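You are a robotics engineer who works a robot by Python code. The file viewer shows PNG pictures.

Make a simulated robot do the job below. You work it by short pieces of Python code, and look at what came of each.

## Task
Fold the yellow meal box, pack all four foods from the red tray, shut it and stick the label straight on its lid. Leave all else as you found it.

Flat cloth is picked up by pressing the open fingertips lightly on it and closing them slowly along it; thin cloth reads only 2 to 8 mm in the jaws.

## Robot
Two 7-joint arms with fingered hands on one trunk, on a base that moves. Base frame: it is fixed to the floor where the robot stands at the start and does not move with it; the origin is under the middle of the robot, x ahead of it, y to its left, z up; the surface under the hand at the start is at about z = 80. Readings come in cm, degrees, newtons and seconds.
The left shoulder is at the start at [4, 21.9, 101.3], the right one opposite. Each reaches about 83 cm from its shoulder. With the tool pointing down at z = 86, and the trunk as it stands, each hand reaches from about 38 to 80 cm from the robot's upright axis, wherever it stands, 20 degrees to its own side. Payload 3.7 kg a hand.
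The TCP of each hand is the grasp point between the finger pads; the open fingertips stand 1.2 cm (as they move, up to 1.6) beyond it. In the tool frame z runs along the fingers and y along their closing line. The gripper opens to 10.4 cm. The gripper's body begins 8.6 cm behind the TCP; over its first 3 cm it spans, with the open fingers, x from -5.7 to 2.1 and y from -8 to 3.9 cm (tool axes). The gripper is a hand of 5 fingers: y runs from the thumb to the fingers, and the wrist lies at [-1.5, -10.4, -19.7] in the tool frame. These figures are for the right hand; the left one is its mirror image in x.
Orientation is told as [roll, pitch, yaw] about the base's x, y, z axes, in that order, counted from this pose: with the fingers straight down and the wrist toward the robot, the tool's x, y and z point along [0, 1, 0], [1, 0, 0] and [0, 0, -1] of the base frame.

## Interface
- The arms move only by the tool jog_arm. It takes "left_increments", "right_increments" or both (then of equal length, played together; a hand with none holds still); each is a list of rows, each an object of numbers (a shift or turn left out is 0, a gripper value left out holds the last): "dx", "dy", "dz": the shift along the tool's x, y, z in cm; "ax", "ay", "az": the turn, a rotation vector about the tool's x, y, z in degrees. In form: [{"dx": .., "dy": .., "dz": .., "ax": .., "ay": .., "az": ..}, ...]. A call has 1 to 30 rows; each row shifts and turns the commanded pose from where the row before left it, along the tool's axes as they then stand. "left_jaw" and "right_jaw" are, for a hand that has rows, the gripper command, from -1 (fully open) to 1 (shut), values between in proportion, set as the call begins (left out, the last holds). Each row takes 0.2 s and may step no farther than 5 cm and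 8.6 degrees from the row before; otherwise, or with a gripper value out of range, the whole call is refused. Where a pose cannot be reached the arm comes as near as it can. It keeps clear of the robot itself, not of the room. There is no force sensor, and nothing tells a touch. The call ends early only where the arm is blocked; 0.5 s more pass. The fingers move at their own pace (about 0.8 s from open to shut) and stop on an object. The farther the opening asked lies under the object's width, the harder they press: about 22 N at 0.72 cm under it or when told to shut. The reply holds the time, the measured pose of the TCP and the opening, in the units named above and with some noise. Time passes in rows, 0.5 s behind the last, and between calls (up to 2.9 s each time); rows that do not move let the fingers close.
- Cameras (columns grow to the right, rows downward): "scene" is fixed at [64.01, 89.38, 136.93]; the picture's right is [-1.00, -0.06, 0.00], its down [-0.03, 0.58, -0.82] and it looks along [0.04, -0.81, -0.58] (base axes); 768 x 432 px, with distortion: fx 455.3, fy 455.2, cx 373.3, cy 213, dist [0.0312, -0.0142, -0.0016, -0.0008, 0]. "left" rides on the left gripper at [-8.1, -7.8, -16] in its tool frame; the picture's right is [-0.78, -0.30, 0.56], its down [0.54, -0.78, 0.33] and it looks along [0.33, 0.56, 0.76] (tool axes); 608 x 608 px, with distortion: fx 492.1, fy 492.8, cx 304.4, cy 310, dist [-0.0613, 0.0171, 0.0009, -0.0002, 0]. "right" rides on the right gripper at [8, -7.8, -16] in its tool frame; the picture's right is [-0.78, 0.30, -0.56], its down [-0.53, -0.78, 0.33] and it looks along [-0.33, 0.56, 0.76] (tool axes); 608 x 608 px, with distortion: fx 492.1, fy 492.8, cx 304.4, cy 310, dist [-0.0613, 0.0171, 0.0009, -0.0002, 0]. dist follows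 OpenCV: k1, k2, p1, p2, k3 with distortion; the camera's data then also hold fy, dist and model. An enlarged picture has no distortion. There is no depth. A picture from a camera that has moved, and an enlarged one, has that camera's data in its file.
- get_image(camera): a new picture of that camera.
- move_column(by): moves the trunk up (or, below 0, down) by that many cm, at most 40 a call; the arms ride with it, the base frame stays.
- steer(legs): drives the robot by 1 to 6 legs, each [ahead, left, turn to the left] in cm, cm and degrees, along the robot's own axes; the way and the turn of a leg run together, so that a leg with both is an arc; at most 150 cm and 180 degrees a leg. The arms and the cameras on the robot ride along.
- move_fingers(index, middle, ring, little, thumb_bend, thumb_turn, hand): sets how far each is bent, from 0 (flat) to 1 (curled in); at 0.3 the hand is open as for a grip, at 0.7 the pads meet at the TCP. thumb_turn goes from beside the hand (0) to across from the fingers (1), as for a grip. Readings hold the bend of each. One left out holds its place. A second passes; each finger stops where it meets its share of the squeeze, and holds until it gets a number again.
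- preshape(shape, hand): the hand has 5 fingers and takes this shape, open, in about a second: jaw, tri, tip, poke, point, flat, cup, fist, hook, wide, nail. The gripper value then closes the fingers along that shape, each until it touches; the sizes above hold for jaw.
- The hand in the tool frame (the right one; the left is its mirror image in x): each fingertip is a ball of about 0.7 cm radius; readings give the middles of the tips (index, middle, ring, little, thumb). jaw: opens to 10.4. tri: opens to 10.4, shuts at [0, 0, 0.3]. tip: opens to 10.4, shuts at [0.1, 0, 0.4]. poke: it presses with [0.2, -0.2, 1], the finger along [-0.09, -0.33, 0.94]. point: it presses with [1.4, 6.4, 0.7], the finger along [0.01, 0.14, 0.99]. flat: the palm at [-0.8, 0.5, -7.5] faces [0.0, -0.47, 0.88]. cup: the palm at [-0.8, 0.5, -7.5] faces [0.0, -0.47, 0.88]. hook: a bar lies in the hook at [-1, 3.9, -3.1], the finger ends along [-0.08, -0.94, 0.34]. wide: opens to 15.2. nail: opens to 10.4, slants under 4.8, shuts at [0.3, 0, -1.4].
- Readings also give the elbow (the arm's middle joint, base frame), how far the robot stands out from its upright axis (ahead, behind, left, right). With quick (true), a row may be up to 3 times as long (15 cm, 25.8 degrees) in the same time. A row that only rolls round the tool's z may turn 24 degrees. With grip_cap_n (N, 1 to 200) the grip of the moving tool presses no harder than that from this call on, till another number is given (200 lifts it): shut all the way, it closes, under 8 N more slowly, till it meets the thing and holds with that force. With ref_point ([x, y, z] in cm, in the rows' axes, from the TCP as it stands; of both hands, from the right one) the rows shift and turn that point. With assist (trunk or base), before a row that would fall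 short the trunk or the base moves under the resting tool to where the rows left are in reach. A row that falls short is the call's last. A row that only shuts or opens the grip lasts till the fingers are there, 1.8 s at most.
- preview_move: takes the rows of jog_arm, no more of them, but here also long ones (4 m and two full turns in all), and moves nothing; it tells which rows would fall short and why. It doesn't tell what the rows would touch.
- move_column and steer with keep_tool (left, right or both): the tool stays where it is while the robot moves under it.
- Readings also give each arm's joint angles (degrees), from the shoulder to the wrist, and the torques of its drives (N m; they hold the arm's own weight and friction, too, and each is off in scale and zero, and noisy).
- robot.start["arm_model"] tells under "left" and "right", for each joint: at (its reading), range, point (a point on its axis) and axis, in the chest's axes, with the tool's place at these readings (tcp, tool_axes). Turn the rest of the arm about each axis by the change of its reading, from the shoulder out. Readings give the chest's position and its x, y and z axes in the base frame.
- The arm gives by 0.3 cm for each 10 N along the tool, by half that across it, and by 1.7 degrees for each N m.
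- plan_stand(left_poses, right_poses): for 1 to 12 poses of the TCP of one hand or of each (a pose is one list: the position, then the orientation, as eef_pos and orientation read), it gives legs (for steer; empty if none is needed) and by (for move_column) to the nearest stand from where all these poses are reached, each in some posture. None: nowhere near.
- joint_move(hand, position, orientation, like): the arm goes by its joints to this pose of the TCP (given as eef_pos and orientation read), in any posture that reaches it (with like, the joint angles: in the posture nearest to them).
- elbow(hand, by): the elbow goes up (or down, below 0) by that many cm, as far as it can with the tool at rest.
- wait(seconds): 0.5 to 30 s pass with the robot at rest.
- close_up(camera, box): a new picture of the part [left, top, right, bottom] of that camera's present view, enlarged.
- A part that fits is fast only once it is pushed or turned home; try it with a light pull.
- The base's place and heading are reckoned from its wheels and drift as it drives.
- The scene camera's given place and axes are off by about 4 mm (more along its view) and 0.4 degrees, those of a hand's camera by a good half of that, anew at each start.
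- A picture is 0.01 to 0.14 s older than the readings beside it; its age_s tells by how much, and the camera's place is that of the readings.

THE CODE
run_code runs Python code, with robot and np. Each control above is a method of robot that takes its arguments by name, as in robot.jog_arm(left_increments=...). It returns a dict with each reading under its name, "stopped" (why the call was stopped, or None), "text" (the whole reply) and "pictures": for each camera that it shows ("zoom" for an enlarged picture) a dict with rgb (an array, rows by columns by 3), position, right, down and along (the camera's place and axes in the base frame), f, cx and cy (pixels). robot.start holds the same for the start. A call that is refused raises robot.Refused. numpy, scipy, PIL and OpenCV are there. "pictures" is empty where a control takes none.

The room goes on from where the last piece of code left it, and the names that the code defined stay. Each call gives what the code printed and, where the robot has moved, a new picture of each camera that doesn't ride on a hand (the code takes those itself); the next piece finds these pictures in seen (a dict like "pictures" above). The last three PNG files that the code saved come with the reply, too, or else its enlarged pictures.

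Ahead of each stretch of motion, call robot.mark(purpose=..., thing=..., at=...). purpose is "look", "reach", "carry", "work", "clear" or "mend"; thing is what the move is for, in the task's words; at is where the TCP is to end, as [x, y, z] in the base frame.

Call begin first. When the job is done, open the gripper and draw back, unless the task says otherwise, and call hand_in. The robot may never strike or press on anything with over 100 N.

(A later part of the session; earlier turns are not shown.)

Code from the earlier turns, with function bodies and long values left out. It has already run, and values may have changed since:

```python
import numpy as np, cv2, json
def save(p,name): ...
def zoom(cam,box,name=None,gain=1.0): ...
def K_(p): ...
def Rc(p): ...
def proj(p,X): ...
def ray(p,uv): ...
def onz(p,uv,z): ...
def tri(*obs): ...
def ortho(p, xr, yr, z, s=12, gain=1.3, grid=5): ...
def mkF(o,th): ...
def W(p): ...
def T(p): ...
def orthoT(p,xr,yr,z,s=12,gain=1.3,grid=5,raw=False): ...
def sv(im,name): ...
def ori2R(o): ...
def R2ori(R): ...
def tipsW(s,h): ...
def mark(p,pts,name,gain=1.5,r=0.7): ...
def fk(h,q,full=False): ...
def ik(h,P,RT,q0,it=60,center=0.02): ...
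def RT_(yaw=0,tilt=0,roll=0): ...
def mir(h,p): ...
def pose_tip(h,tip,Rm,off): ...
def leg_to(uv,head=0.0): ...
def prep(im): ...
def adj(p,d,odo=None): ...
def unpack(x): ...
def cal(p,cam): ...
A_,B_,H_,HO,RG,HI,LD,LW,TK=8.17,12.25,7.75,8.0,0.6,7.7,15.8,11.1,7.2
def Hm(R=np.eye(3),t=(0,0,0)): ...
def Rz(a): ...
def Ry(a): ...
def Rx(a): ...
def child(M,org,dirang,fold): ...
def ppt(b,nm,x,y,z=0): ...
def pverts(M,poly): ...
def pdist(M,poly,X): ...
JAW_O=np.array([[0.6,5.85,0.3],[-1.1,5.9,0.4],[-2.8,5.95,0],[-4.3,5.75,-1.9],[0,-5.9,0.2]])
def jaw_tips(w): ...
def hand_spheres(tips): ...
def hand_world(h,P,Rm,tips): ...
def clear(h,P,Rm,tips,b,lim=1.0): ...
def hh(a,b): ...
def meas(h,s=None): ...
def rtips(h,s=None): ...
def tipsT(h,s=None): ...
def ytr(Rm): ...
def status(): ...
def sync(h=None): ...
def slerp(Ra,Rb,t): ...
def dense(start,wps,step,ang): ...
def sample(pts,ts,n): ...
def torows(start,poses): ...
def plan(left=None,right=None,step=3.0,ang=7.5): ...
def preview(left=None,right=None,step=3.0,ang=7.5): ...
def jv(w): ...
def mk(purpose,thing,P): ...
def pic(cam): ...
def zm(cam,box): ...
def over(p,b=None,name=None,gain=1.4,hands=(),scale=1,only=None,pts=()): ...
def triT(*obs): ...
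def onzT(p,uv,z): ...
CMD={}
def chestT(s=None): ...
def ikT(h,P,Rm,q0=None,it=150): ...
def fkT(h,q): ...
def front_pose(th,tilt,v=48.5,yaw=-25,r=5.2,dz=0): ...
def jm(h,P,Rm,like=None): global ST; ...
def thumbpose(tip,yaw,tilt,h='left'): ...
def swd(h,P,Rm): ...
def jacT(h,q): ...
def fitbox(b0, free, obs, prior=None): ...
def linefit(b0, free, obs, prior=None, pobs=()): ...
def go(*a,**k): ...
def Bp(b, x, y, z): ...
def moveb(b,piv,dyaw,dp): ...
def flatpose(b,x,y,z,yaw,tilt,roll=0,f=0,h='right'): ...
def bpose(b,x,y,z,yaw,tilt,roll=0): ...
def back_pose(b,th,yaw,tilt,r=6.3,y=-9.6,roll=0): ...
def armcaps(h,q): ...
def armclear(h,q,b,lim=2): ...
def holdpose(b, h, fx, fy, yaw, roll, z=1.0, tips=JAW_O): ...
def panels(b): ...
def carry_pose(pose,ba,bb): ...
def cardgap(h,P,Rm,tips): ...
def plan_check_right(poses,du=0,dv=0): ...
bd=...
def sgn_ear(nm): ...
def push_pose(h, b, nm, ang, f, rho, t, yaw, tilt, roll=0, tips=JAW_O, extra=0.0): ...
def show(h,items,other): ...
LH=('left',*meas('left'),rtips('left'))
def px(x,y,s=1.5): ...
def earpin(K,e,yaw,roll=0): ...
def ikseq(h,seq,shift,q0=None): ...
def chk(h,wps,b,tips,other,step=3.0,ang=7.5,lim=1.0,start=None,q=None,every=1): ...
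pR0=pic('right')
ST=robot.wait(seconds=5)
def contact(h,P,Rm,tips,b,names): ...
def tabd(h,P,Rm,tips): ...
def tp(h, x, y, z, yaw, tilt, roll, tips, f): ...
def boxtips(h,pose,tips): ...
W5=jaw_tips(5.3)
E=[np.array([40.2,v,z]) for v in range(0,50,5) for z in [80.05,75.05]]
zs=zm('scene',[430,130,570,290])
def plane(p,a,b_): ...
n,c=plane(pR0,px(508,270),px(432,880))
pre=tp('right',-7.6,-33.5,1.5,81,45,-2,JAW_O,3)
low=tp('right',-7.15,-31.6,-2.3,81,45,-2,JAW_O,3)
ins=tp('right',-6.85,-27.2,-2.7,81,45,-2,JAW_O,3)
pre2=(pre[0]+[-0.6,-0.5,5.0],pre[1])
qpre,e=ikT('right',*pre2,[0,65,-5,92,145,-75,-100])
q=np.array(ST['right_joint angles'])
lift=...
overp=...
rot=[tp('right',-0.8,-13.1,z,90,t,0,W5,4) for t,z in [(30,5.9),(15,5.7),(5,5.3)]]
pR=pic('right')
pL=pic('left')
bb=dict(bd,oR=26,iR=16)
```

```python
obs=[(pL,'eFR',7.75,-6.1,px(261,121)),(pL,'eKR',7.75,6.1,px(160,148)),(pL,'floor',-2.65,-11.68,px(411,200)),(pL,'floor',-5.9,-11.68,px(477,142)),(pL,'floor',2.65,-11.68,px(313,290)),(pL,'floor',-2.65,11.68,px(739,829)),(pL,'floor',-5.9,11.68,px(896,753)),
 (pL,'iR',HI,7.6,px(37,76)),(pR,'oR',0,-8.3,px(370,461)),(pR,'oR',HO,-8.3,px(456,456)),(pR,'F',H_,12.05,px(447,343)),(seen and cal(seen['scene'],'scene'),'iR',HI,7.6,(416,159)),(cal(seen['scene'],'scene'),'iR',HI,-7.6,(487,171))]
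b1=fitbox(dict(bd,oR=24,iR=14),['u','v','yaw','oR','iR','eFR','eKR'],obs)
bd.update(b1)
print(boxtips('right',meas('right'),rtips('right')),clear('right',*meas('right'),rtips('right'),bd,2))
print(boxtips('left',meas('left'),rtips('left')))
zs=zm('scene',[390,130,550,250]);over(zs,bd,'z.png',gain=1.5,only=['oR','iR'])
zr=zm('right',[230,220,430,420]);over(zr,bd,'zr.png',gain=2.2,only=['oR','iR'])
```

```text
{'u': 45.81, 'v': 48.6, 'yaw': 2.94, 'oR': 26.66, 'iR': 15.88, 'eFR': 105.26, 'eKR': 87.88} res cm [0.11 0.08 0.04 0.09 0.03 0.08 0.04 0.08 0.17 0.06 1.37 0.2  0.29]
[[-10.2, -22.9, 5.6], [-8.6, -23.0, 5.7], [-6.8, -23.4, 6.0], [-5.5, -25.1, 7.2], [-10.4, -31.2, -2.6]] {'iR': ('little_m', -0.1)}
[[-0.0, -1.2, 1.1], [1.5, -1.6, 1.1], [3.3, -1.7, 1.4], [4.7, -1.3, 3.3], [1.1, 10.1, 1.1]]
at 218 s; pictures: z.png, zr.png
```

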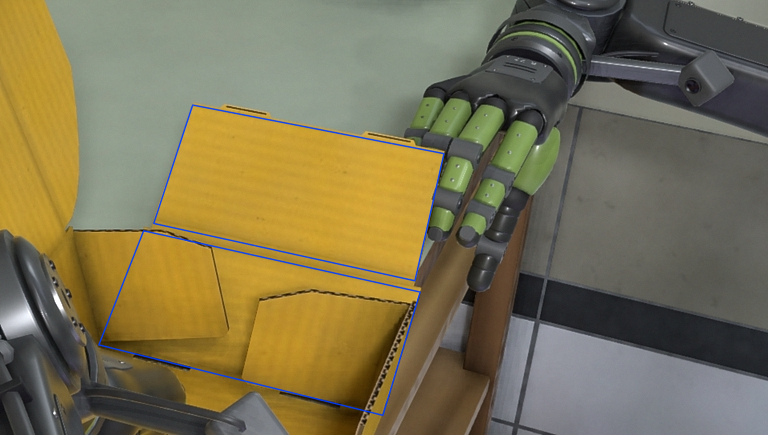

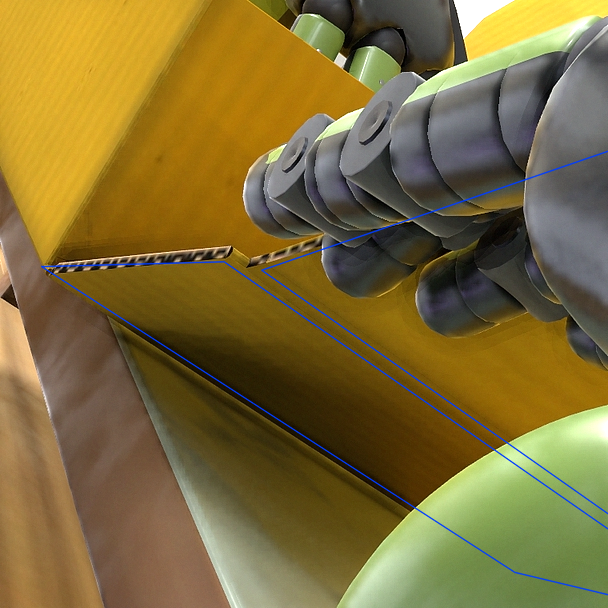

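```python
def Ecr(a):
    a=np.abs(a);return np.where(a<40,0.03*a+0.00175*a*a,0.03*40+0.00175*1600+0.17*(a-40)+0.001*(a-40)**2)
def sidesim(h,P,Rm,tips,b,use=('index','middle','ring','little')):
    X,r,N=hand_world(h,P,Rm,tips); L=(X-Bp(b,0,0,0.1))@Rz(b['yaw']); sg=-1 if h=='right' else 1
    o=sg*L[:,1]-B_; z=L[:,2]   # o: outward from hinge
    grp=np.array([n.split('_')[0] for n in N]); sel=np.isin(grp,use)
    best=None
    def sd(th,ps):
        a=np.radians(th);a2=np.radians(th+ps/2);a3=np.radians(th+ps)
        ro=HO*np.cos(a)+RG*np.cos(a2);rz=HO*np.sin(a)+RG*np.sin(a2)
        al=(o-ro)*np.cos(a3)+(z-rz)*np.sin(a3);pe=(o-ro)*np.sin(a3)-(z-rz)*np.cos(a3)
        ex=np.maximum(al-HI,0)
        d=np.where(ex>0,np.hypot(ex,pe)*np.where((ex>r)|(pe>0),1,-1),pe)-r-0.1
        return np.where(al<-0.5,9,d),al
    for ps in range(0,181,3):
        for th in np.arange(0,110,1.0):
            d,al=sd(th,ps)
            if (d[sel]>=0).all() and (al[sel]<HI+0.5).any() and d[sel].min()<1:
                E_=Ecr(th)+2*Ecr(ps/2)
                if best is None or E_<best[0]: best=(E_,th,ps,d,al)
                break
    if best is None: return None
    _,th,ps,d,al=best;i=np.where(sel)[0][d[sel].argmin()]
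    return th,ps,N[i],round(al[i],1),{g:(round(float(d[grp==g].min()),1),round(float(L[grp==g][d[grp==g].argmin(),0]),1)) for g in ['index','middle','ring','little']}
print(sidesim('right',*meas('right'),rtips('right'),bd,('ring','little')))
lift2=[tp('right',-7.2,-22.0,8.6,86,45,-3,JAW_O,2),tp('right',-7.2,-20.3,10.8,95,45,-9,JAW_O,2),tp('right',-6.0,-19.0,11.8,101,45,-12,JAW_O,2),tp('right',-3.0,-17.6,12.3,101,45,-12,JAW_O,2),tp('right',0.0,-16.5,12.4,96,45,-6,JAW_O,2)]
for p_ in lift2: print(boxtips('right',p_,JAW_O)[4],round(tabd('right',*p_,JAW_O),1),sidesim('right',*p_,JAW_O,bd,('ring','little')))
preview(right=lift2)
```

```text
(np.float64(26.0), 18, 'little_m', np.float64(7.9), {'index': (0.0, -10.2), 'middle': (-0.1, -8.9), 'ring': (0.1, -7.0), 'little': (0.1, -5.6)})
[-10.1, -30.1, -0.1] 2.2 (np.float64(36.0), 24, 'ring_tip', np.float64(4.3), {'index': (-0.1, -10.6), 'middle': (-0.1, -8.9), 'ring': (0.0, -7.2), 'little': (0.7, -5.9)})
[-7.9, -28.6, 1.9] 1.3 (np.float64(45.0), 30, 'ring_tip', np.float64(4.9), {'index': (0.4, -10.5), 'middle': (0.1, -8.8), 'ring': (0.1, -7.2), 'little': (1.0, -5.8)})
[-5.4, -27.3, 2.9] 2.1 (np.float64(49.0), 36, 'ring_tip', np.float64(5.2), {'index': (0.6, -9.2), 'middle': (0.1, -7.6), 'ring': (0.0, -6.0), 'little': (1.1, -4.5)})
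[-2.4, -25.9, 3.4] 2.6 (np.float64(57.0), 33, 'ring_tip', np.float64(4.9), {'index': (0.5, -6.2), 'middle': (0.1, -4.6), 'ring': (0.0, -3.0), 'little': (1.2, -1.5)})
[-1.0, -24.9, 3.6] 2.9 (np.float64(61.0), 36, 'ring_tip', np.float64(4.6), {'index': (0.2, -3.3), 'middle': (-0.1, -1.7), 'ring': (0.0, -0.0), 'little': (1.5, 1.5)})
rows 6 every row is in reach
right fingertips at the last pose, as now bent (base frame): [[52.3, 12.1, 91.8], [54.0, 11.7, 92.0], [55.6, 11.2, 92.5], [56.5, 9.3, 93.7], [51.7, 3.6, 83.7]]
at 220 s; pictures: scene
```

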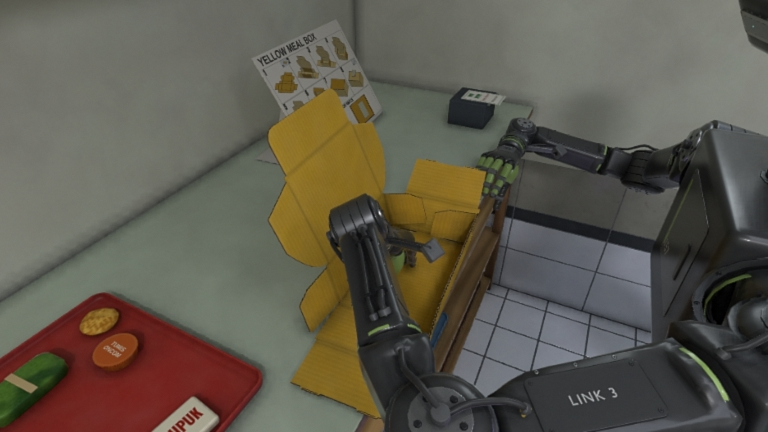

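```python
lift2=[tp('right',-7.2,-22.0,8.6,87,45,-3,JAW_O,2),tp('right',-7.2,-20.3,10.8,97,45,-7,JAW_O,2),tp('right',-6.9,-19.3,11.6,111,44,-8,JAW_O,2),tp('right',-3.2,-17.8,12.3,110,44,-8,JAW_O,2),tp('right',-0.5,-16.7,12.4,98,45,-4,JAW_O,2)]
for p_ in lift2: print(boxtips('right',p_,JAW_O)[4],round(tabd('right',*p_,JAW_O),1),swd('right',*p_),sidesim('right',*p_,JAW_O,bd,('ring','little')))
txt=robot.preview_move(right_increments=torows(CMD['right'],plan(right=lift2,step=2.0,ang=6)['right']))['text'];print(txt)
if 'every row is in reach' in txt:
    mk('work','yellow meal box: right side wall',lift2[-1][0])
    go(right=lift2,step=2.0,ang=6)
    pR=pic('right');pL=pic('left')
    bb=dict(bd,oR=60,iR=35)
    over(pR,bb,'r.png',scale=1.5,only=['oR','iR','floor']);over(pL,bb,'l.png',scale=1.5,only=['oR','iR','floor'])
```

```text
[-10.0, -30.1, -0.1] 2.0 43.9 (np.float64(36.0), 24, 'ring_tip', np.float64(4.3), {'index': (-0.0, -10.6), 'middle': (-0.1, -8.9), 'ring': (0.0, -7.2), 'little': (0.7, -5.8)})
[-7.9, -28.7, 2.0] 1.4 46.1 (np.float64(45.0), 30, 'ring_tip', np.float64(4.9), {'index': (0.5, -10.5), 'middle': (0.1, -8.9), 'ring': (0.1, -7.2), 'little': (1.0, -5.7)})
[-5.4, -27.7, 2.9] 2.2 50.5 (np.float64(49.0), 33, 'ring_tip', np.float64(5.1), {'index': (1.2, -10.1), 'middle': (0.5, -8.5), 'ring': (0.1, -6.9), 'little': (0.7, -5.1)})
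[-1.8, -26.2, 3.6] 2.9 52.8 (np.float64(56.0), 33, 'ring_tip', np.float64(5.0), {'index': (1.0, -6.4), 'middle': (0.4, -4.8), 'ring': (0.0, -3.2), 'little': (0.9, -1.5)})
[-1.5, -25.2, 3.7] 3.0 50.7 (np.float64(60.0), 36, 'ring_tip', np.float64(4.7), {'index': (0.3, -3.9), 'middle': (-0.0, -2.2), 'ring': (0.0, -0.5), 'little': (1.4, 1.1)})
every row is in reach
right fingertips at the last pose, as now bent (base frame): [[51.7, 12.0, 91.9], [53.4, 11.7, 92.0], [54.9, 11.1, 92.4], [56.1, 9.3, 93.6], [51.1, 3.6, 83.8]]
t 225.5 stopped None
left P [46.37 53.11 81.35] ytr [-90.1   1.2   0.6] err [ 0.06 -0.23  0.8 ] [-0.7 -0.6 -0.1] w 9.17 q [ 82  38 -79  92 108 -66 -42] tau [9.55, 0.81, 2.38, 0.43, -0.7, -0.72, -0.05]
   tips [[45.78, 47.41, 81.16], [47.44, 47.27, 81.04], [49.13, 47.05, 81.5], [50.49, 47.48, 83.37], [46.35, 58.7, 81.13]] bend [0.31, 0.3, 0.3, 0.32, 0.38, 0.97]
right P [44.41 27.3  88.07] ytr [100.7  45.1  -4.2] err [-0.11  0.01  0.01] [ 0.1 -0.2 -0.2] w 10.38 q [ 46  40 -22  76 130 -95 -74] tau [9.93, 4.75, 4.23, 2.57, 0.64, 0.04, -0.12]
   tips [[42.68, 31.35, 91.94], [44.35, 31.81, 91.97], [46.05, 31.88, 92.51], [47.79, 30.66, 93.76], [45.48, 23.43, 83.73]] bend [0.3, 0.3, 0.3, 0.31, 0.3, 0.97]
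at 226 s; pictures: scene, r.png, l.png
```

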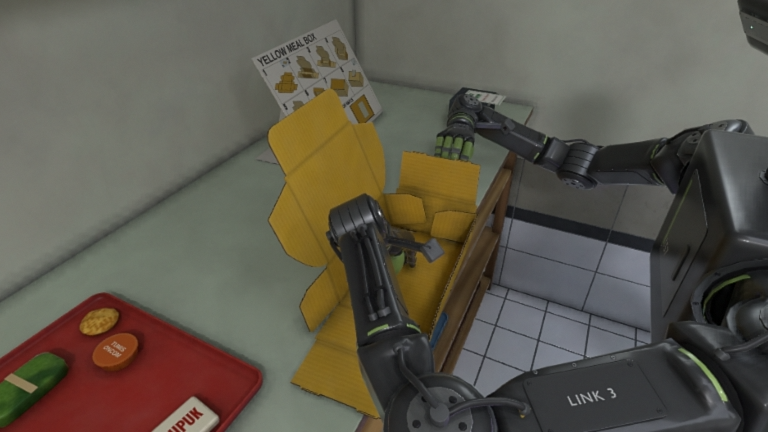

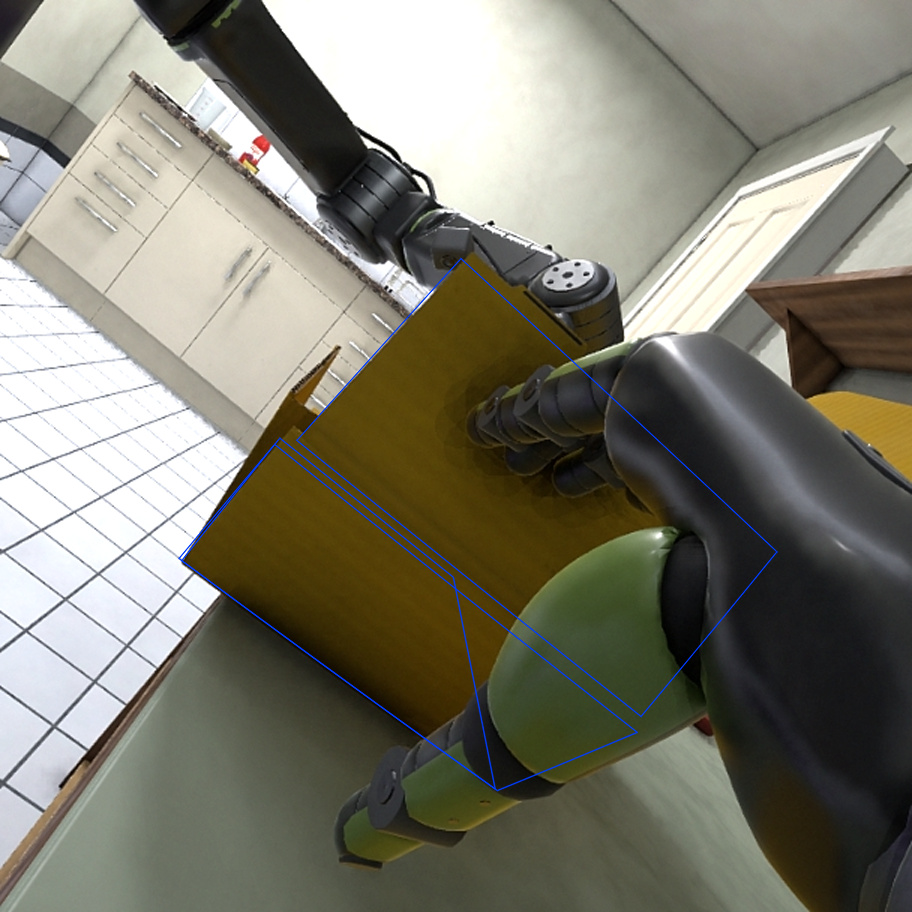

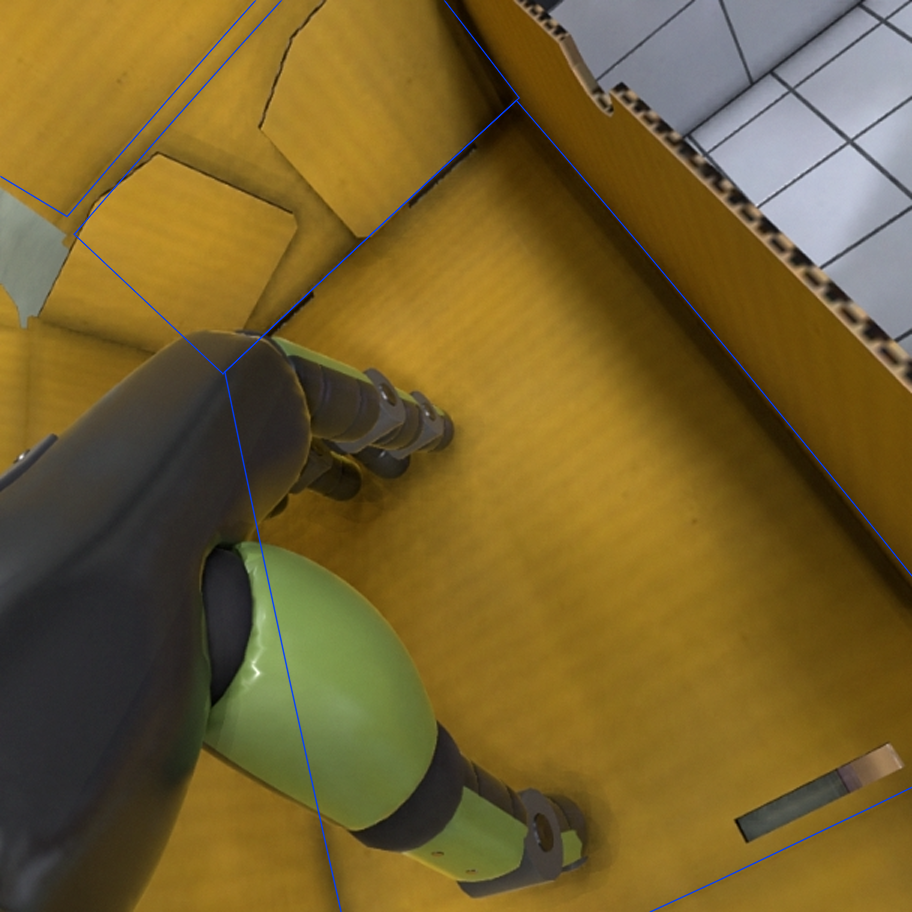

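```python
obs=[(pL,'eFR',7.75,-6.1,px(260,127)),(pL,'eKR',7.75,6.1,px(158,153)),(pL,'floor',-2.65,-11.68,px(410,205)),(pL,'floor',-5.9,-11.68,px(475,148)),(pL,'floor',2.65,-11.68,px(312,295)),(pL,'floor',-2.65,11.68,px(741,830)),(pL,'floor',-5.9,11.68,px(896,753)),
 (pR,'oR',0,-8.3,px(186,558)),(pR,'iR',HI,-7.6,px(470,252))]
b1=fitbox(dict(bd,oR=60,iR=35),['u','v','yaw','oR','iR','eFR','eKR'],obs,prior={'oR':3})
bd.update(b1)
overp=[tp('right',-0.8,-14.3,12.0,92,45,-1,W5,1),tp('right',0.3,-11.4,11.7,90,45,0,W5,1),tp('right',-0.8,-13.1,6.0,90,45,0,W5,4)]
for p_ in overp: print(boxtips('right',p_,W5),sidesim('right',*p_,W5,bd),hh(LH,('right',*p_,W5)))
rot=[tp('right',-0.8,-13.1,z,90,t,0,W5,4) for t,z in [(30,5.9),(15,5.7),(5,5.3)]]
LH=('left',*meas('left'),rtips('left'))
for p_ in rot: print(boxtips('right',p_,W5),hh(LH,('right',*p_,W5)),clear('right',*p_,W5,dict(bd,oR=90,iR=120),2))
mk('work','yellow meal box: right side wall',rot[0][0])
go(right=overp+rot[:1],rj=jv(5.3),step=1.7,ang=6)
pR=pic('right');pL=pic('left')
bb=dict(bd,oR=90,iR=87)
over(pR,bb,'r.png',scale=1.5,only=['oR','iR','floor']);over(pL,bb,'l.png',scale=1.5,only=['oR','iR','floor'])
```

```text
{'u': 45.82, 'v': 48.53, 'yaw': 2.96, 'oR': 61.98, 'iR': 22.38, 'eFR': 103.1, 'eKR': 85.1} res cm [0.14 0.18 0.1  0.06 0.11 0.06 0.08 0.3  0.1 ]
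[[-2.5, -14.4, 12.0], [-0.8, -14.3, 12.0], [0.9, -14.5, 12.4], [2.4, -15.5, 13.5], [-1.6, -19.2, 7.3]] (np.float64(75.0), 30, 'middle_tip', np.float64(3.5), {'index': (0.2, -2.5), 'middle': (0.1, -0.8), 'ring': (0.4, 0.9), 'little': (1.7, 2.4)}) (13.4, 'little_p', 'ring_tip')
[[-1.4, -11.5, 11.7], [0.3, -11.4, 11.7], [2.0, -11.6, 12.0], [3.5, -12.7, 13.1], [-0.8, -16.3, 7.0]] (np.float64(42.0), 87, 'little_tip', np.float64(9.0), {'index': (0.8, -1.5), 'middle': (1.0, 0.2), 'ring': (0.9, 1.9), 'little': (0.5, 3.5)}) (10.4, 'little_p', 'ring_tip')
[[-1.4, -8.3, 10.7], [0.3, -8.2, 10.7], [2.0, -8.5, 11.0], [3.5, -9.6, 12.1], [-0.8, -13.1, 6.0]] (np.float64(52.0), 78, 'index_p', np.float64(9.5), {'index': (0.9, -2.2), 'middle': (1.3, -0.1), 'ring': (1.3, 1.9), 'little': (1.6, 3.6)}) (7.3, 'little_p', 'ring_tip')
[[-1.4, -7.2, 9.2], [0.3, -7.2, 9.1], [2.0, -7.3, 9.5], [3.5, -8.1, 10.9], [-0.8, -13.1, 5.9]] (5.6, 'little_p', 'ring_tip') {'eFR': ('thumb_tip', 2.0), 'eKR': ('thumb_tip', 1.5), 'oR': ('thumb_tip', -0.0), 'iR': ('thumb_m', 1.4)}
[[-1.4, -6.6, 7.3], [0.3, -6.5, 7.3], [2.0, -6.6, 7.7], [3.5, -7.0, 9.2], [-0.8, -13.1, 5.7]] (4.5, 'little_p', 'ring_m') {'eFR': ('thumb_tip', 2.0), 'eKR': ('thumb_tip', 1.4), 'oR': ('thumb_tip', -0.0), 'iR': ('middle_tip', 0.8)}
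[[-1.4, -6.4, 5.8], [0.3, -6.4, 5.7], [2.0, -6.3, 6.1], [3.5, -6.5, 7.7], [-0.8, -13.1, 5.3]] (3.4, 'little_p', 'little_m') {'eFR': ('thumb_m', 1.9), 'eKR': ('thumb_tip', 1.4), 'oR': ('thumb_m', -0.1), 'iR': ('middle_tip', -0.4)}
t 228.2 stopped None
left P [46.41 53.26 81.3 ] ytr [-90.1   1.3   0.7] err [ 0.11 -0.08  0.75] [-0.8 -0.7 -0.1] w 9.09 q [ 82  39 -79  92 108 -66 -42] tau [9.59, -0.56, 2.07, 1.0, -0.38, -0.54, 0.03]
   tips [[45.83, 47.56, 81.12], [47.51, 47.55, 81.04], [49.17, 47.2, 81.46], [50.53, 47.64, 83.34], [46.37, 58.72, 81.15]] bend [0.31, 0.32, 0.3, 0.32, 0.38, 0.97]
right P [45.55 38.14 88.33] ytr [92.9 30.8 -0.1] err [-0.   -0.09  0.46] [ 0.8 -0.  -0. ] w 5.34 q [ 54  35 -34  91 113 -78 -52] tau [7.45, 2.01, 1.77, 1.69, -0.31, -0.38, -0.14]
   tips [[44.91, 41.23, 89.76], [46.43, 41.34, 89.85], [48.07, 41.25, 90.05], [49.62, 40.84, 91.13], [45.71, 35.28, 86.28]] bend [0.49, 0.49, 0.5, 0.49, 0.5, 1.0]
at 228 s; pictures: scene, r.png, l.png
```

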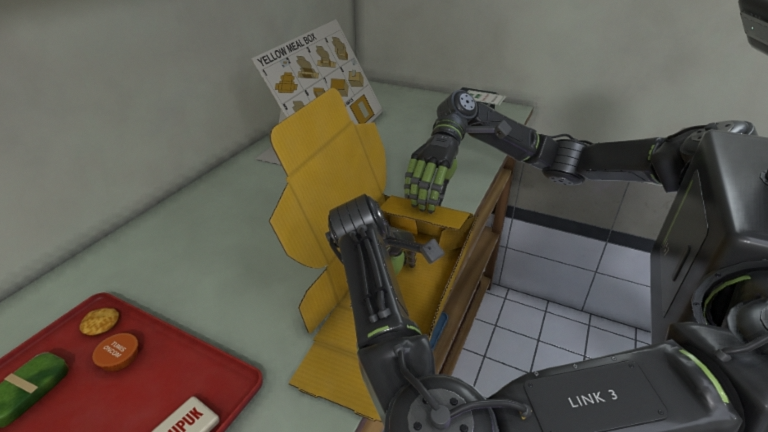

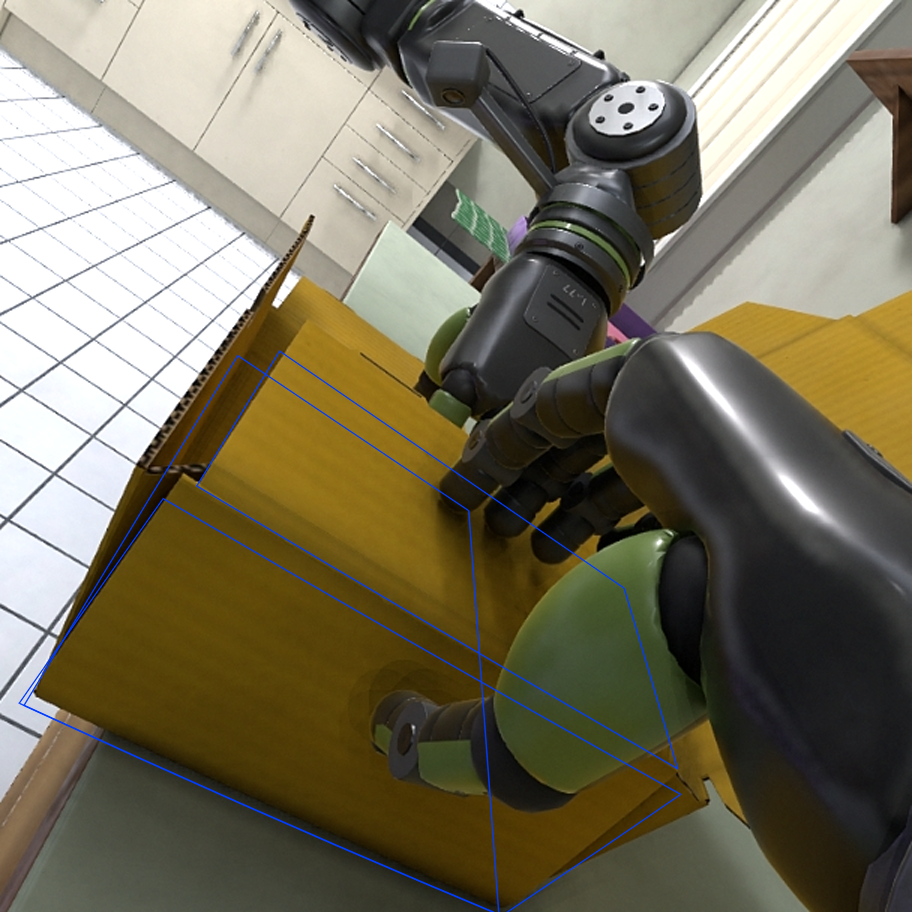

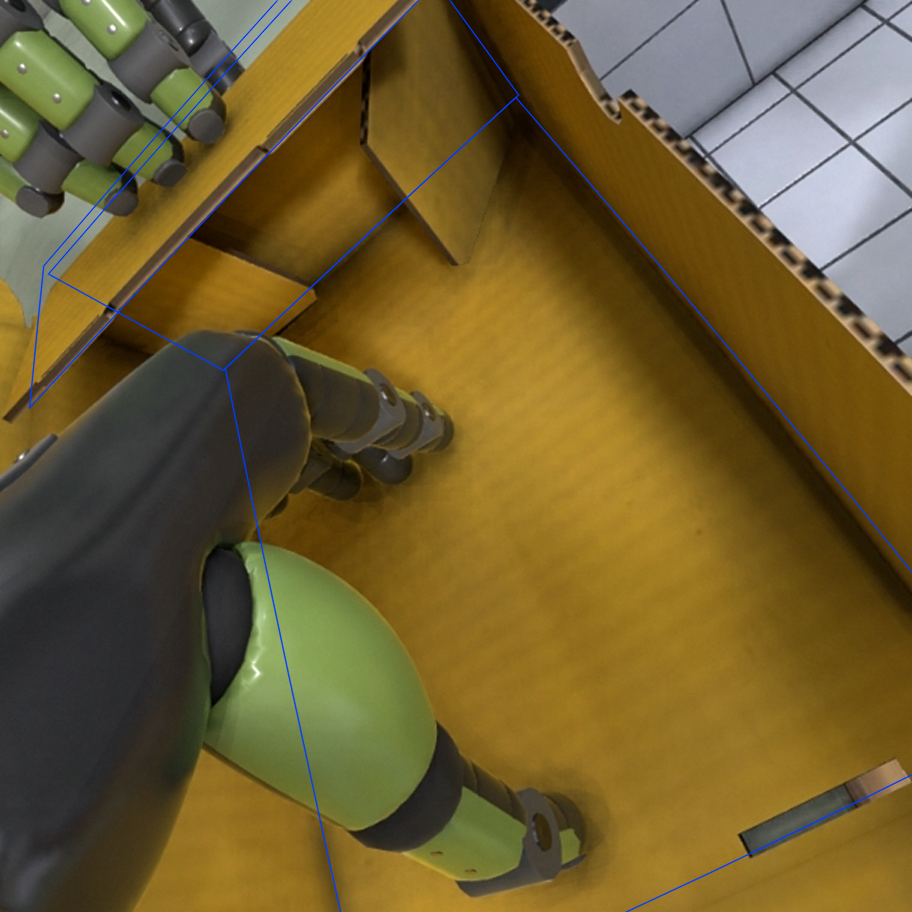

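```python
obs=[(pL,'eFR',7.75,-6.1,px(364,147)),(pL,'eFR',7.75,-.65,px(459,264)),(pL,'eKR',7.75,.65,px(316,297)),(pL,'floor',-2.65,11.68,px(744,846)),(pL,'floor',-5.9,11.68,px(903,768)),(pL,'iR',HI,7.6,px(8,417)),
 (pR,'oR',0,-8.3,px(36,693)),(pR,'oR',HO,-8.3,px(181,475)),(pR,'iR',HI,-7.6,px(307,320)),(pR,'F',H_,12.05,px(143,465)),(pR,'K',H_,-12.05,px(707,800))]
b1=fitbox(dict(bd,oR=90,iR=80,eFR=125),['u','v','z','yaw','oR','iR','eFR','eKR','F','K'],obs,prior={'z':0.2})
for nm,x,y in [('eFR',5.3,-7.25),('eFR',7.75,-6.1),('eFR',0,-7.65),('eKR',5.3,7.25),('eKR',7.75,6.1),('iR',0,0),('iR',HI,0)]:
    print(nm,x,y,np.round((ppt(b1,nm,x,y)-Bp(b1,0,0,0))@Rz(b1['yaw']),2))
zs=zm('scene',[370,160,500,260]);over(zs,None,'z.png',gain=1.6)
zl=zm('left',[0,0,400,400]);over(zl,b1,'zl.png',gain=1.6,scale=1.5,only=['eFR','eKR','iR','F'])
over(pR,b1,'r.png',scale=1.5,gain=1.8,only=['oR','iR','F','K','eFR'])
```

```text
{'u': 45.9, 'v': 48.98, 'z': 80.25, 'yaw': 2.95, 'oR': 93.61, 'iR': 77.66, 'eFR': 142.63, 'eKR': 114.65, 'F': 83.75, 'K': 78.31} res cm [0.17 0.07 0.09 0.05 0.09 0.34 0.14 0.02 0.18 0.19 0.22]
eFR 5.3 -7.25 [-5.76 -7.84  7.76]
eFR 7.75 -6.1 [-4.16 -5.89  6.78]
eFR 0 -7.65 [ -9.   -12.05   7.81]
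eKR 5.3 7.25 [ 4.92 -9.84  8.28]
eKR 7.75 6.1 [ 2.51 -8.82  7.6 ]
iR 0 0 [ -0.   -11.34   8.63]
iR 7.7 0 [-0.   -3.73  9.8 ]
at 231 s; pictures: z.png, zl.png, r.png
```

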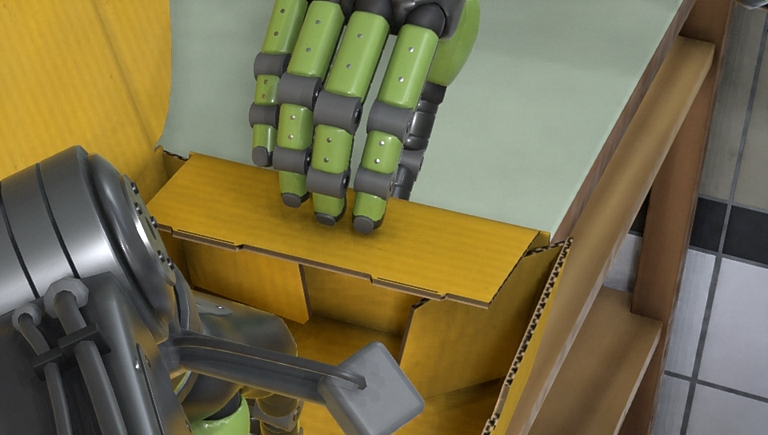

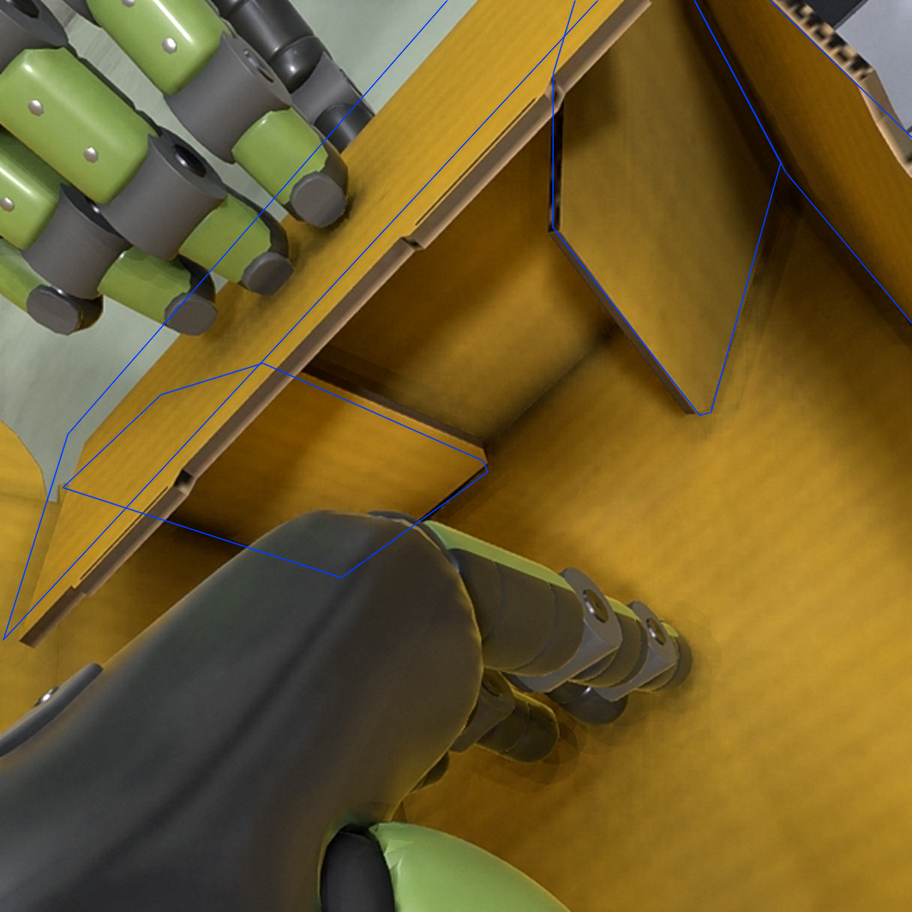

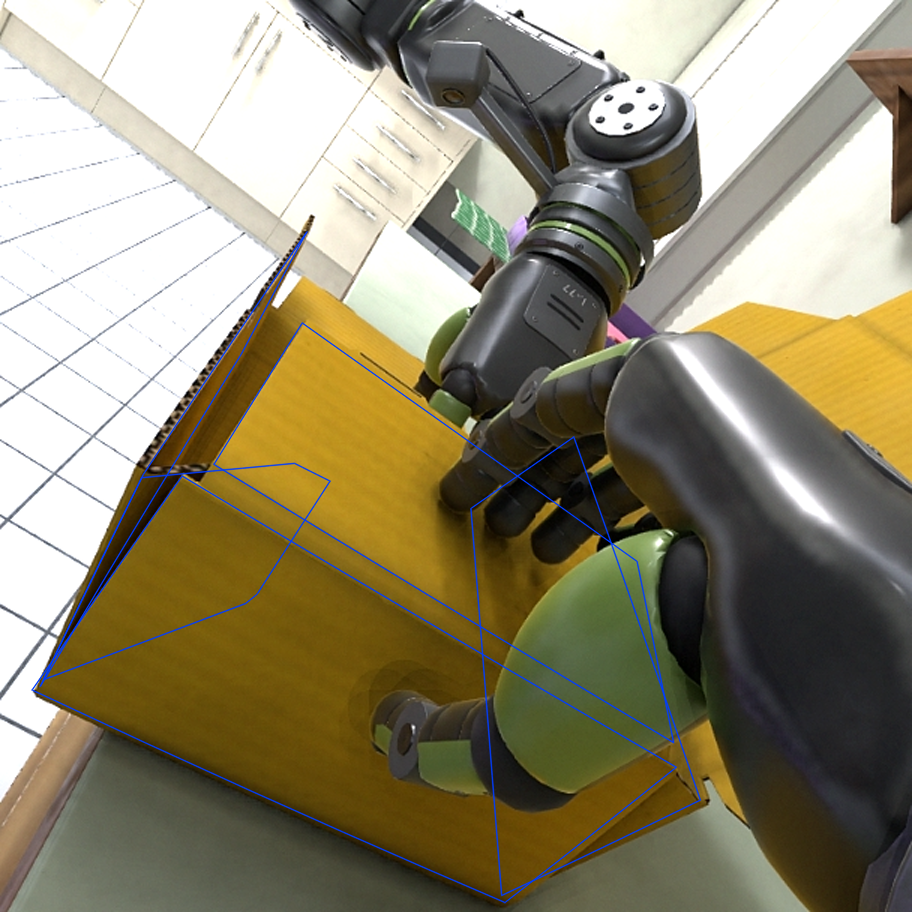

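```python
bd.update({k:b1[k] for k in ['u','v','yaw','F','K','oR','iR','eFR','eKR']})
print(boxtips('right',meas('right'),rtips('right')))
W44=jaw_tips(4.4)
s1=tp('right',-0.5,-13.45,5.8,90,23,0,W44,4); s2=tp('right',-0.5,-13.35,5.2,90,13,0,W44,4)
print(boxtips('right',s1,W44),boxtips('right',s2,W44))
mk('work','yellow meal box: right inner wall',s2[0])
go(right=[s1,s2],rj=jv(4.4),step=0.7,ang=3.5)
pR=pic('right');pL=pic('left')
bb=dict(bd,oR=88,iR=120,eFR=103,eKR=90)
over(pR,bb,'r.png',scale=1.5,only=['oR','iR','floor']);over(pL,bb,'l.png',scale=1.5,only=['eFR','eKR','iR','floor'])
```

```text
[[-1.4, -7.7, 9.7], [0.1, -7.7, 9.8], [1.8, -7.8, 10.0], [3.3, -8.3, 11.1], [-0.9, -13.7, 6.2]]
[[-1.1, -8.0, 8.0], [0.6, -8.0, 8.0], [2.2, -8.1, 8.4], [3.7, -8.6, 9.7], [-0.5, -13.4, 5.8]] [[-1.1, -7.6, 6.4], [0.6, -7.6, 6.4], [2.2, -7.6, 6.8], [3.7, -7.9, 8.3], [-0.5, -13.4, 5.2]]
t 232.4 stopped None
left P [46.18 53.22 81.32] ytr [-89.9   1.3   0.8] err [-0.13 -0.12  0.77] [-0.8 -0.8  0.1] w 9.12 q [ 82  38 -79  92 108 -66 -42] tau [10.77, -0.65, 3.19, 1.72, 0.23, -0.79, 0.02]
   tips [[45.61, 47.52, 81.14], [47.37, 47.26, 81.05], [48.96, 47.17, 81.49], [50.31, 47.62, 83.37], [45.98, 58.79, 81.03]] bend [0.31, 0.29, 0.3, 0.32, 0.38, 0.97]
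right P [45.6  38.61 88.64] ytr [93.3 16.2 -1.1] err [-0.35  0.18  2.47] [ 3.3 -0.9  0.4] w 4.43 q [ 63  33 -42  91 104 -83 -44] tau [-2.08, 3.52, -9.03, -2.48, -3.81, -3.22, -0.91]
   tips [[44.76, 41.21, 89.16], [46.59, 41.46, 89.14], [48.04, 41.63, 89.54], [49.55, 41.58, 90.71], [45.8, 35.92, 87.48]] bend [0.55, 0.54, 0.53, 0.53, 0.54, 1.0]
at 233 s; pictures: scene, r.png, l.png
```

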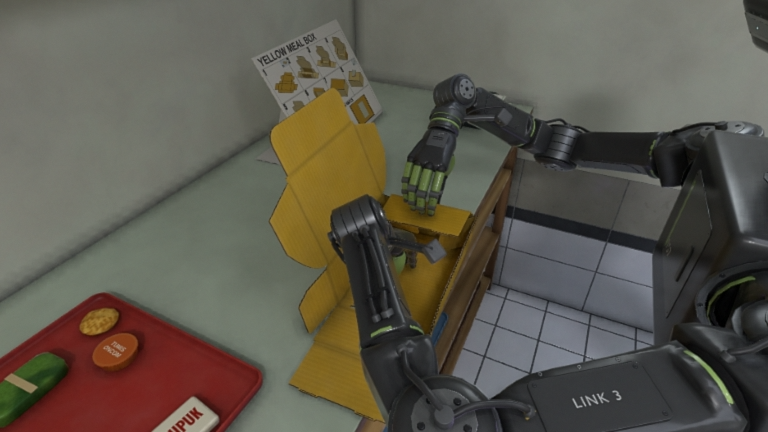

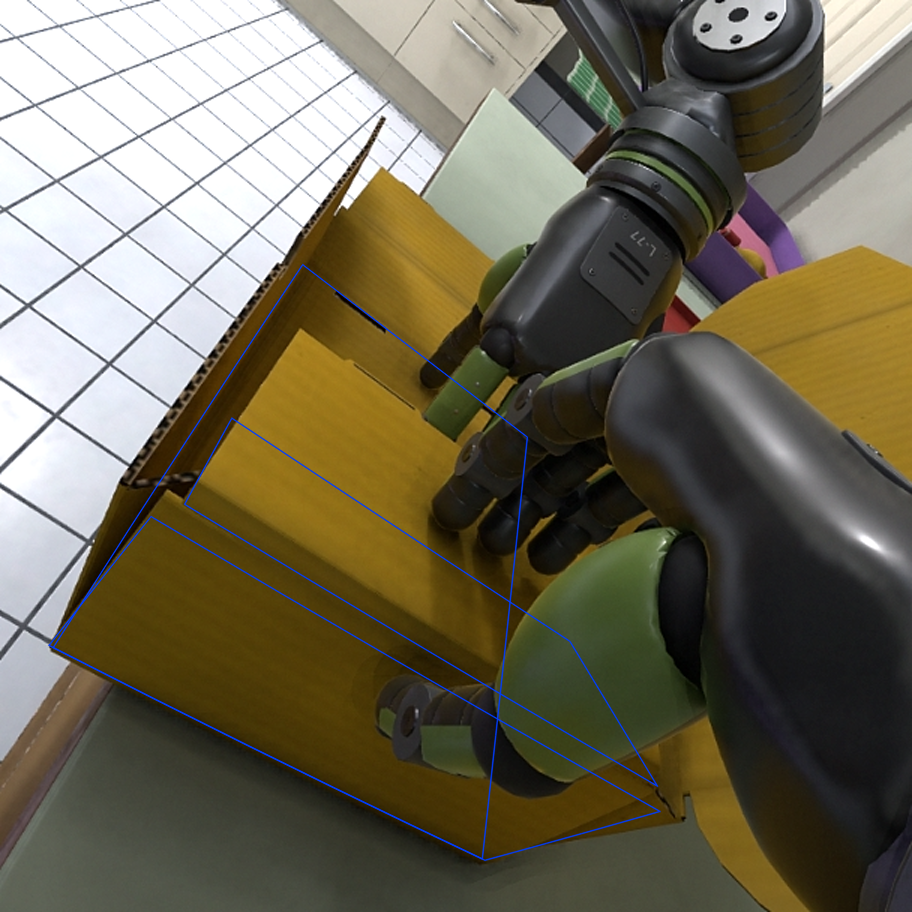

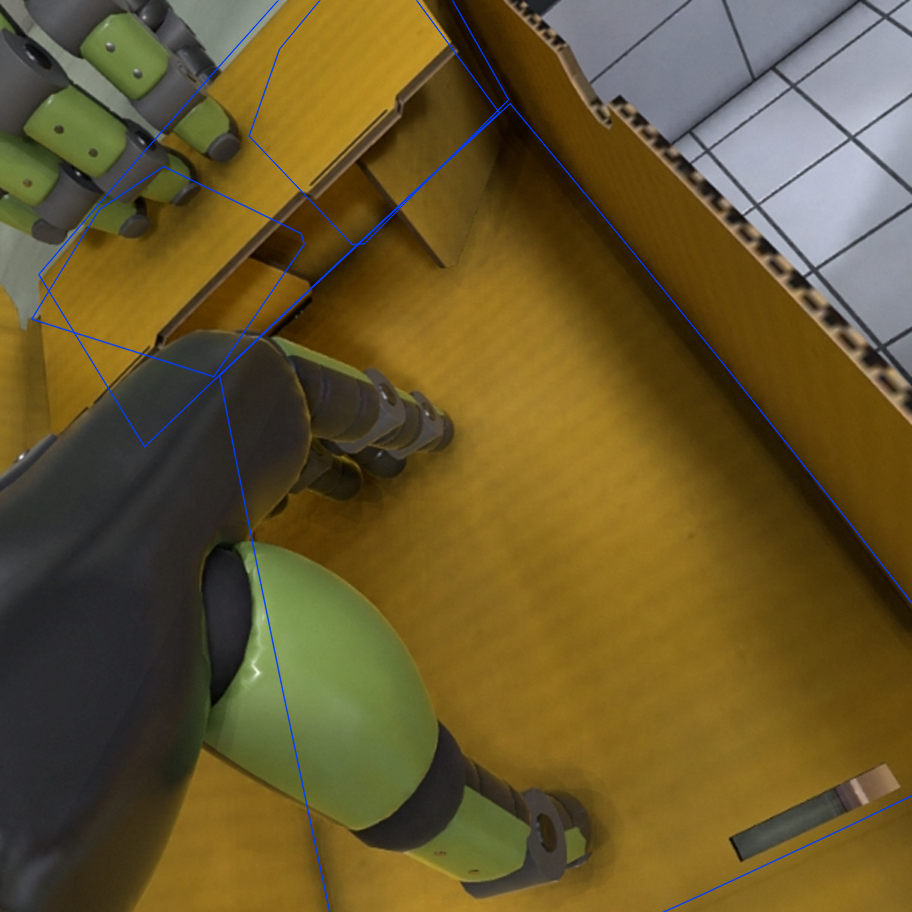

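```python
obs=[(pL,'eFR',7.75,-.65,px(445,267)),(pL,'eKR',7.75,.65,px(311,284)),(pL,'floor',-2.65,11.68,px(735,849)),(pL,'floor',-5.9,11.68,px(894,774)),(pL,'iR',HI,-7.6,px(456,48)),
 (pR,'oR',0,-8.3,px(52,648)),(pR,'oR',0,8.3,px(483,858)),(pR,'oR',HO,-8.3,px(166,491)),(pR,'iR',HI,-7.6,px(302,329)),(pR,'F',H_,12.05,px(126,481)),(pR,'K',H_,-12.05,px(683,819)),(pR,'floor',-5.9,11.68,px(337,292)),(pR,'floor',-2.65,11.68,px(386,331))]
b2=fitbox(dict(bd,oR=92,iR=90,eFR=135),['u','v','z','yaw','oR','iR','eFR','eKR','F','K'],obs,prior={'z':0.2})
for nm,x,y in [('eFR',5.3,-7.25),('eFR',0,-7.65),('eKR',5.3,7.25),('eKR',7.75,6.1),('iR',0,0),('iR',HI,0)]:
    print(nm,x,y,np.round((ppt(b2,nm,x,y)-Bp(b2,0,0,0))@Rz(b2['yaw']),2))
print(boxtips('right',meas('right'),rtips('right')))
over(pL,b2,'l.png',scale=1.5,only=['eFR','eKR','iR','floor','F','K'])
over(pR,b2,'r.png',scale=1.5,gain=1.8,only=['oR','iR','F','K','L','dR'])
```

```text
{'u': 45.9, 'v': 49.06, 'z': 80.21, 'yaw': 2.88, 'oR': 93.47, 'iR': 90.82, 'eFR': 140.59, 'eKR': 110.07, 'F': 82.93, 'K': 78.23} res cm [0.02 0.13 0.05 0.2  0.13 0.19 0.09 0.07 0.16 0.07 0.18 0.16 0.14]
eFR 5.3 -7.25 [-5.72 -7.96  7.77]
eFR 0 -7.65 [ -9.11 -12.05   7.75]
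eKR 5.3 7.25 [  4.78 -10.23   8.27]
eKR 7.75 6.1 [ 2.29 -9.39  7.61]
iR 0 0 [  0.   -11.31   8.54]
iR 7.7 0 [ 0.   -3.64  7.96]
[[-1.5, -7.7, 9.1], [0.3, -7.5, 9.1], [1.8, -7.5, 9.5], [3.3, -7.6, 10.7], [-0.8, -13.0, 7.4]]
at 233 s; pictures: l.png, r.png
```

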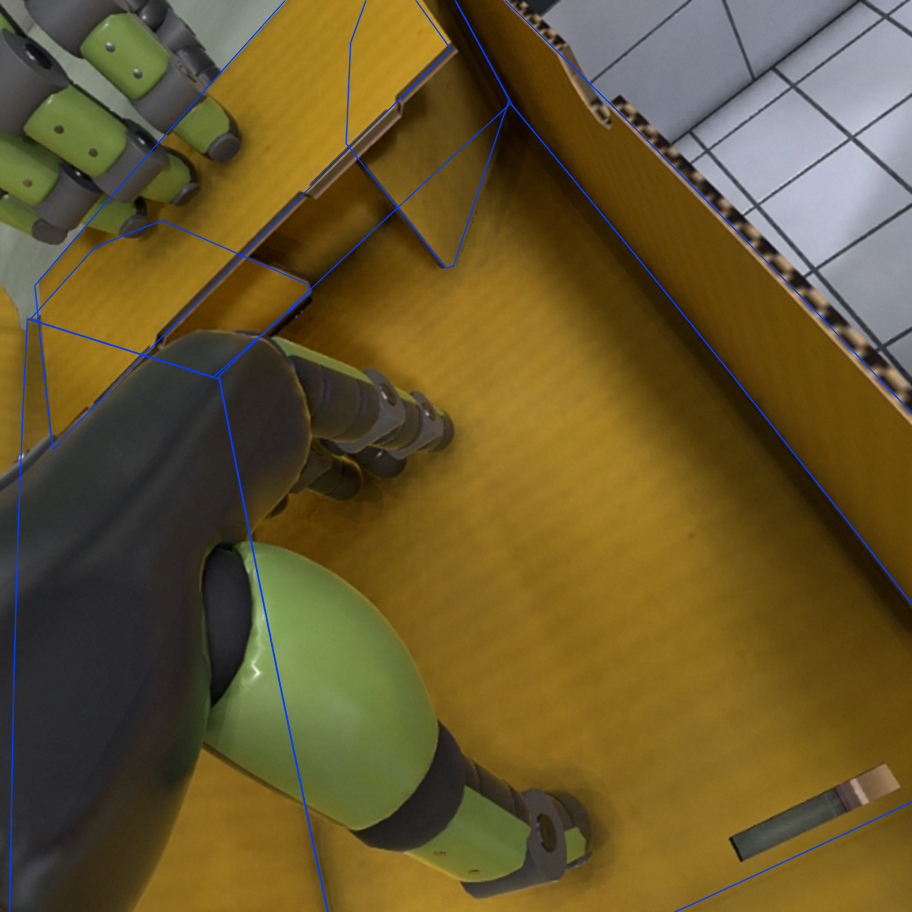

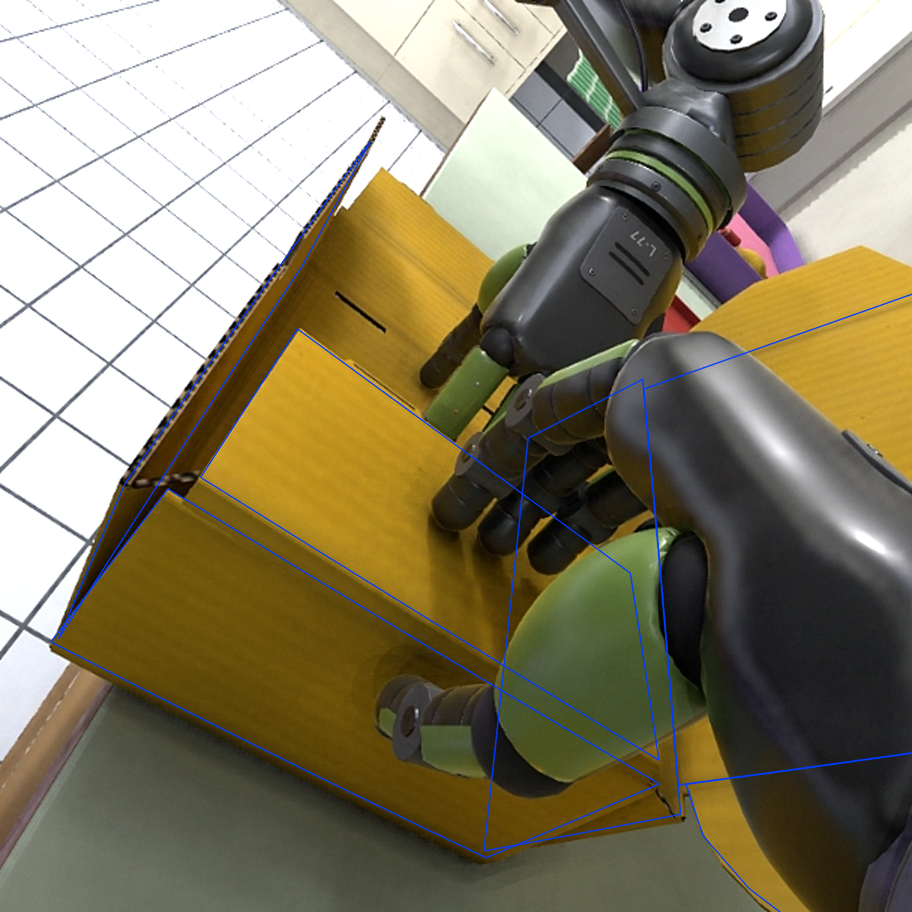

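```python
bd.update({k:b2[k] for k in ['u','v','yaw','F','K','oR','iR','eFR','eKR']})
s0=tp('right',-0.5,-13.7,6.55,90,34,0,W44,4);print(boxtips('right',s0,W44))
mk('mend','yellow meal box: right inner wall',s0[0])
go(right=[s0],step=1.0,ang=5.5)
print(boxtips('right',meas('right'),rtips('right')))
pR=pic('right');pL=pic('left')
bb=dict(bd,oR=86,iR=86,eFR=103,eKR=88)
over(pR,bb,'r.png',scale=1.5,only=['oR','iR','floor']);over(pL,bb,'l.png',scale=1.5,only=['eFR','eKR','iR','floor'])
zr=zm('right',[60,270,200,410]);over(zr,None,'zr.png',gain=2.0)
```

```text
[[-1.1, -8.8, 9.7], [0.6, -8.8, 9.7], [2.2, -8.9, 10.1], [3.7, -9.7, 11.3], [-0.5, -13.7, 6.5]]
t 233.9 stopped None
left P [46.42 53.16 81.32] ytr [-90.    1.4   0.5] err [ 0.12 -0.19  0.77] [-0.9 -0.5 -0. ] w 9.33 q [ 82  39 -79  92 108 -66 -42] tau [9.79, 0.68, 1.97, 0.8, -0.79, -0.79, -0.1]
   tips [[45.85, 47.45, 81.15], [47.37, 47.26, 80.99], [49.19, 47.1, 81.48], [50.56, 47.54, 83.35], [46.19, 58.73, 81.01]] bend [0.31, 0.3, 0.3, 0.32, 0.38, 0.96]
right P [45.88 37.72 88.49] ytr [93.  34.  -0.1] err [-0.1   0.07  0.02] [ 0.  -0.1  0.2] w 4.1 q [ 52  35 -32  89 115 -78 -54] tau [9.97, 2.83, 4.54, 1.56, 0.4, 0.23, -0.05]
   tips [[45.17, 40.31, 89.87], [46.99, 40.19, 89.56], [48.37, 40.33, 90.18], [49.92, 39.94, 91.23], [46.03, 35.51, 86.56]] bend [0.53, 0.55, 0.53, 0.53, 0.54, 1.0]
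[[-1.2, -8.7, 9.8], [0.6, -8.9, 9.5], [2.0, -8.8, 10.1], [3.6, -9.3, 11.2], [-0.6, -13.5, 6.5]]
at 235 s; pictures: scene, r.png, l.png, zr.png
```

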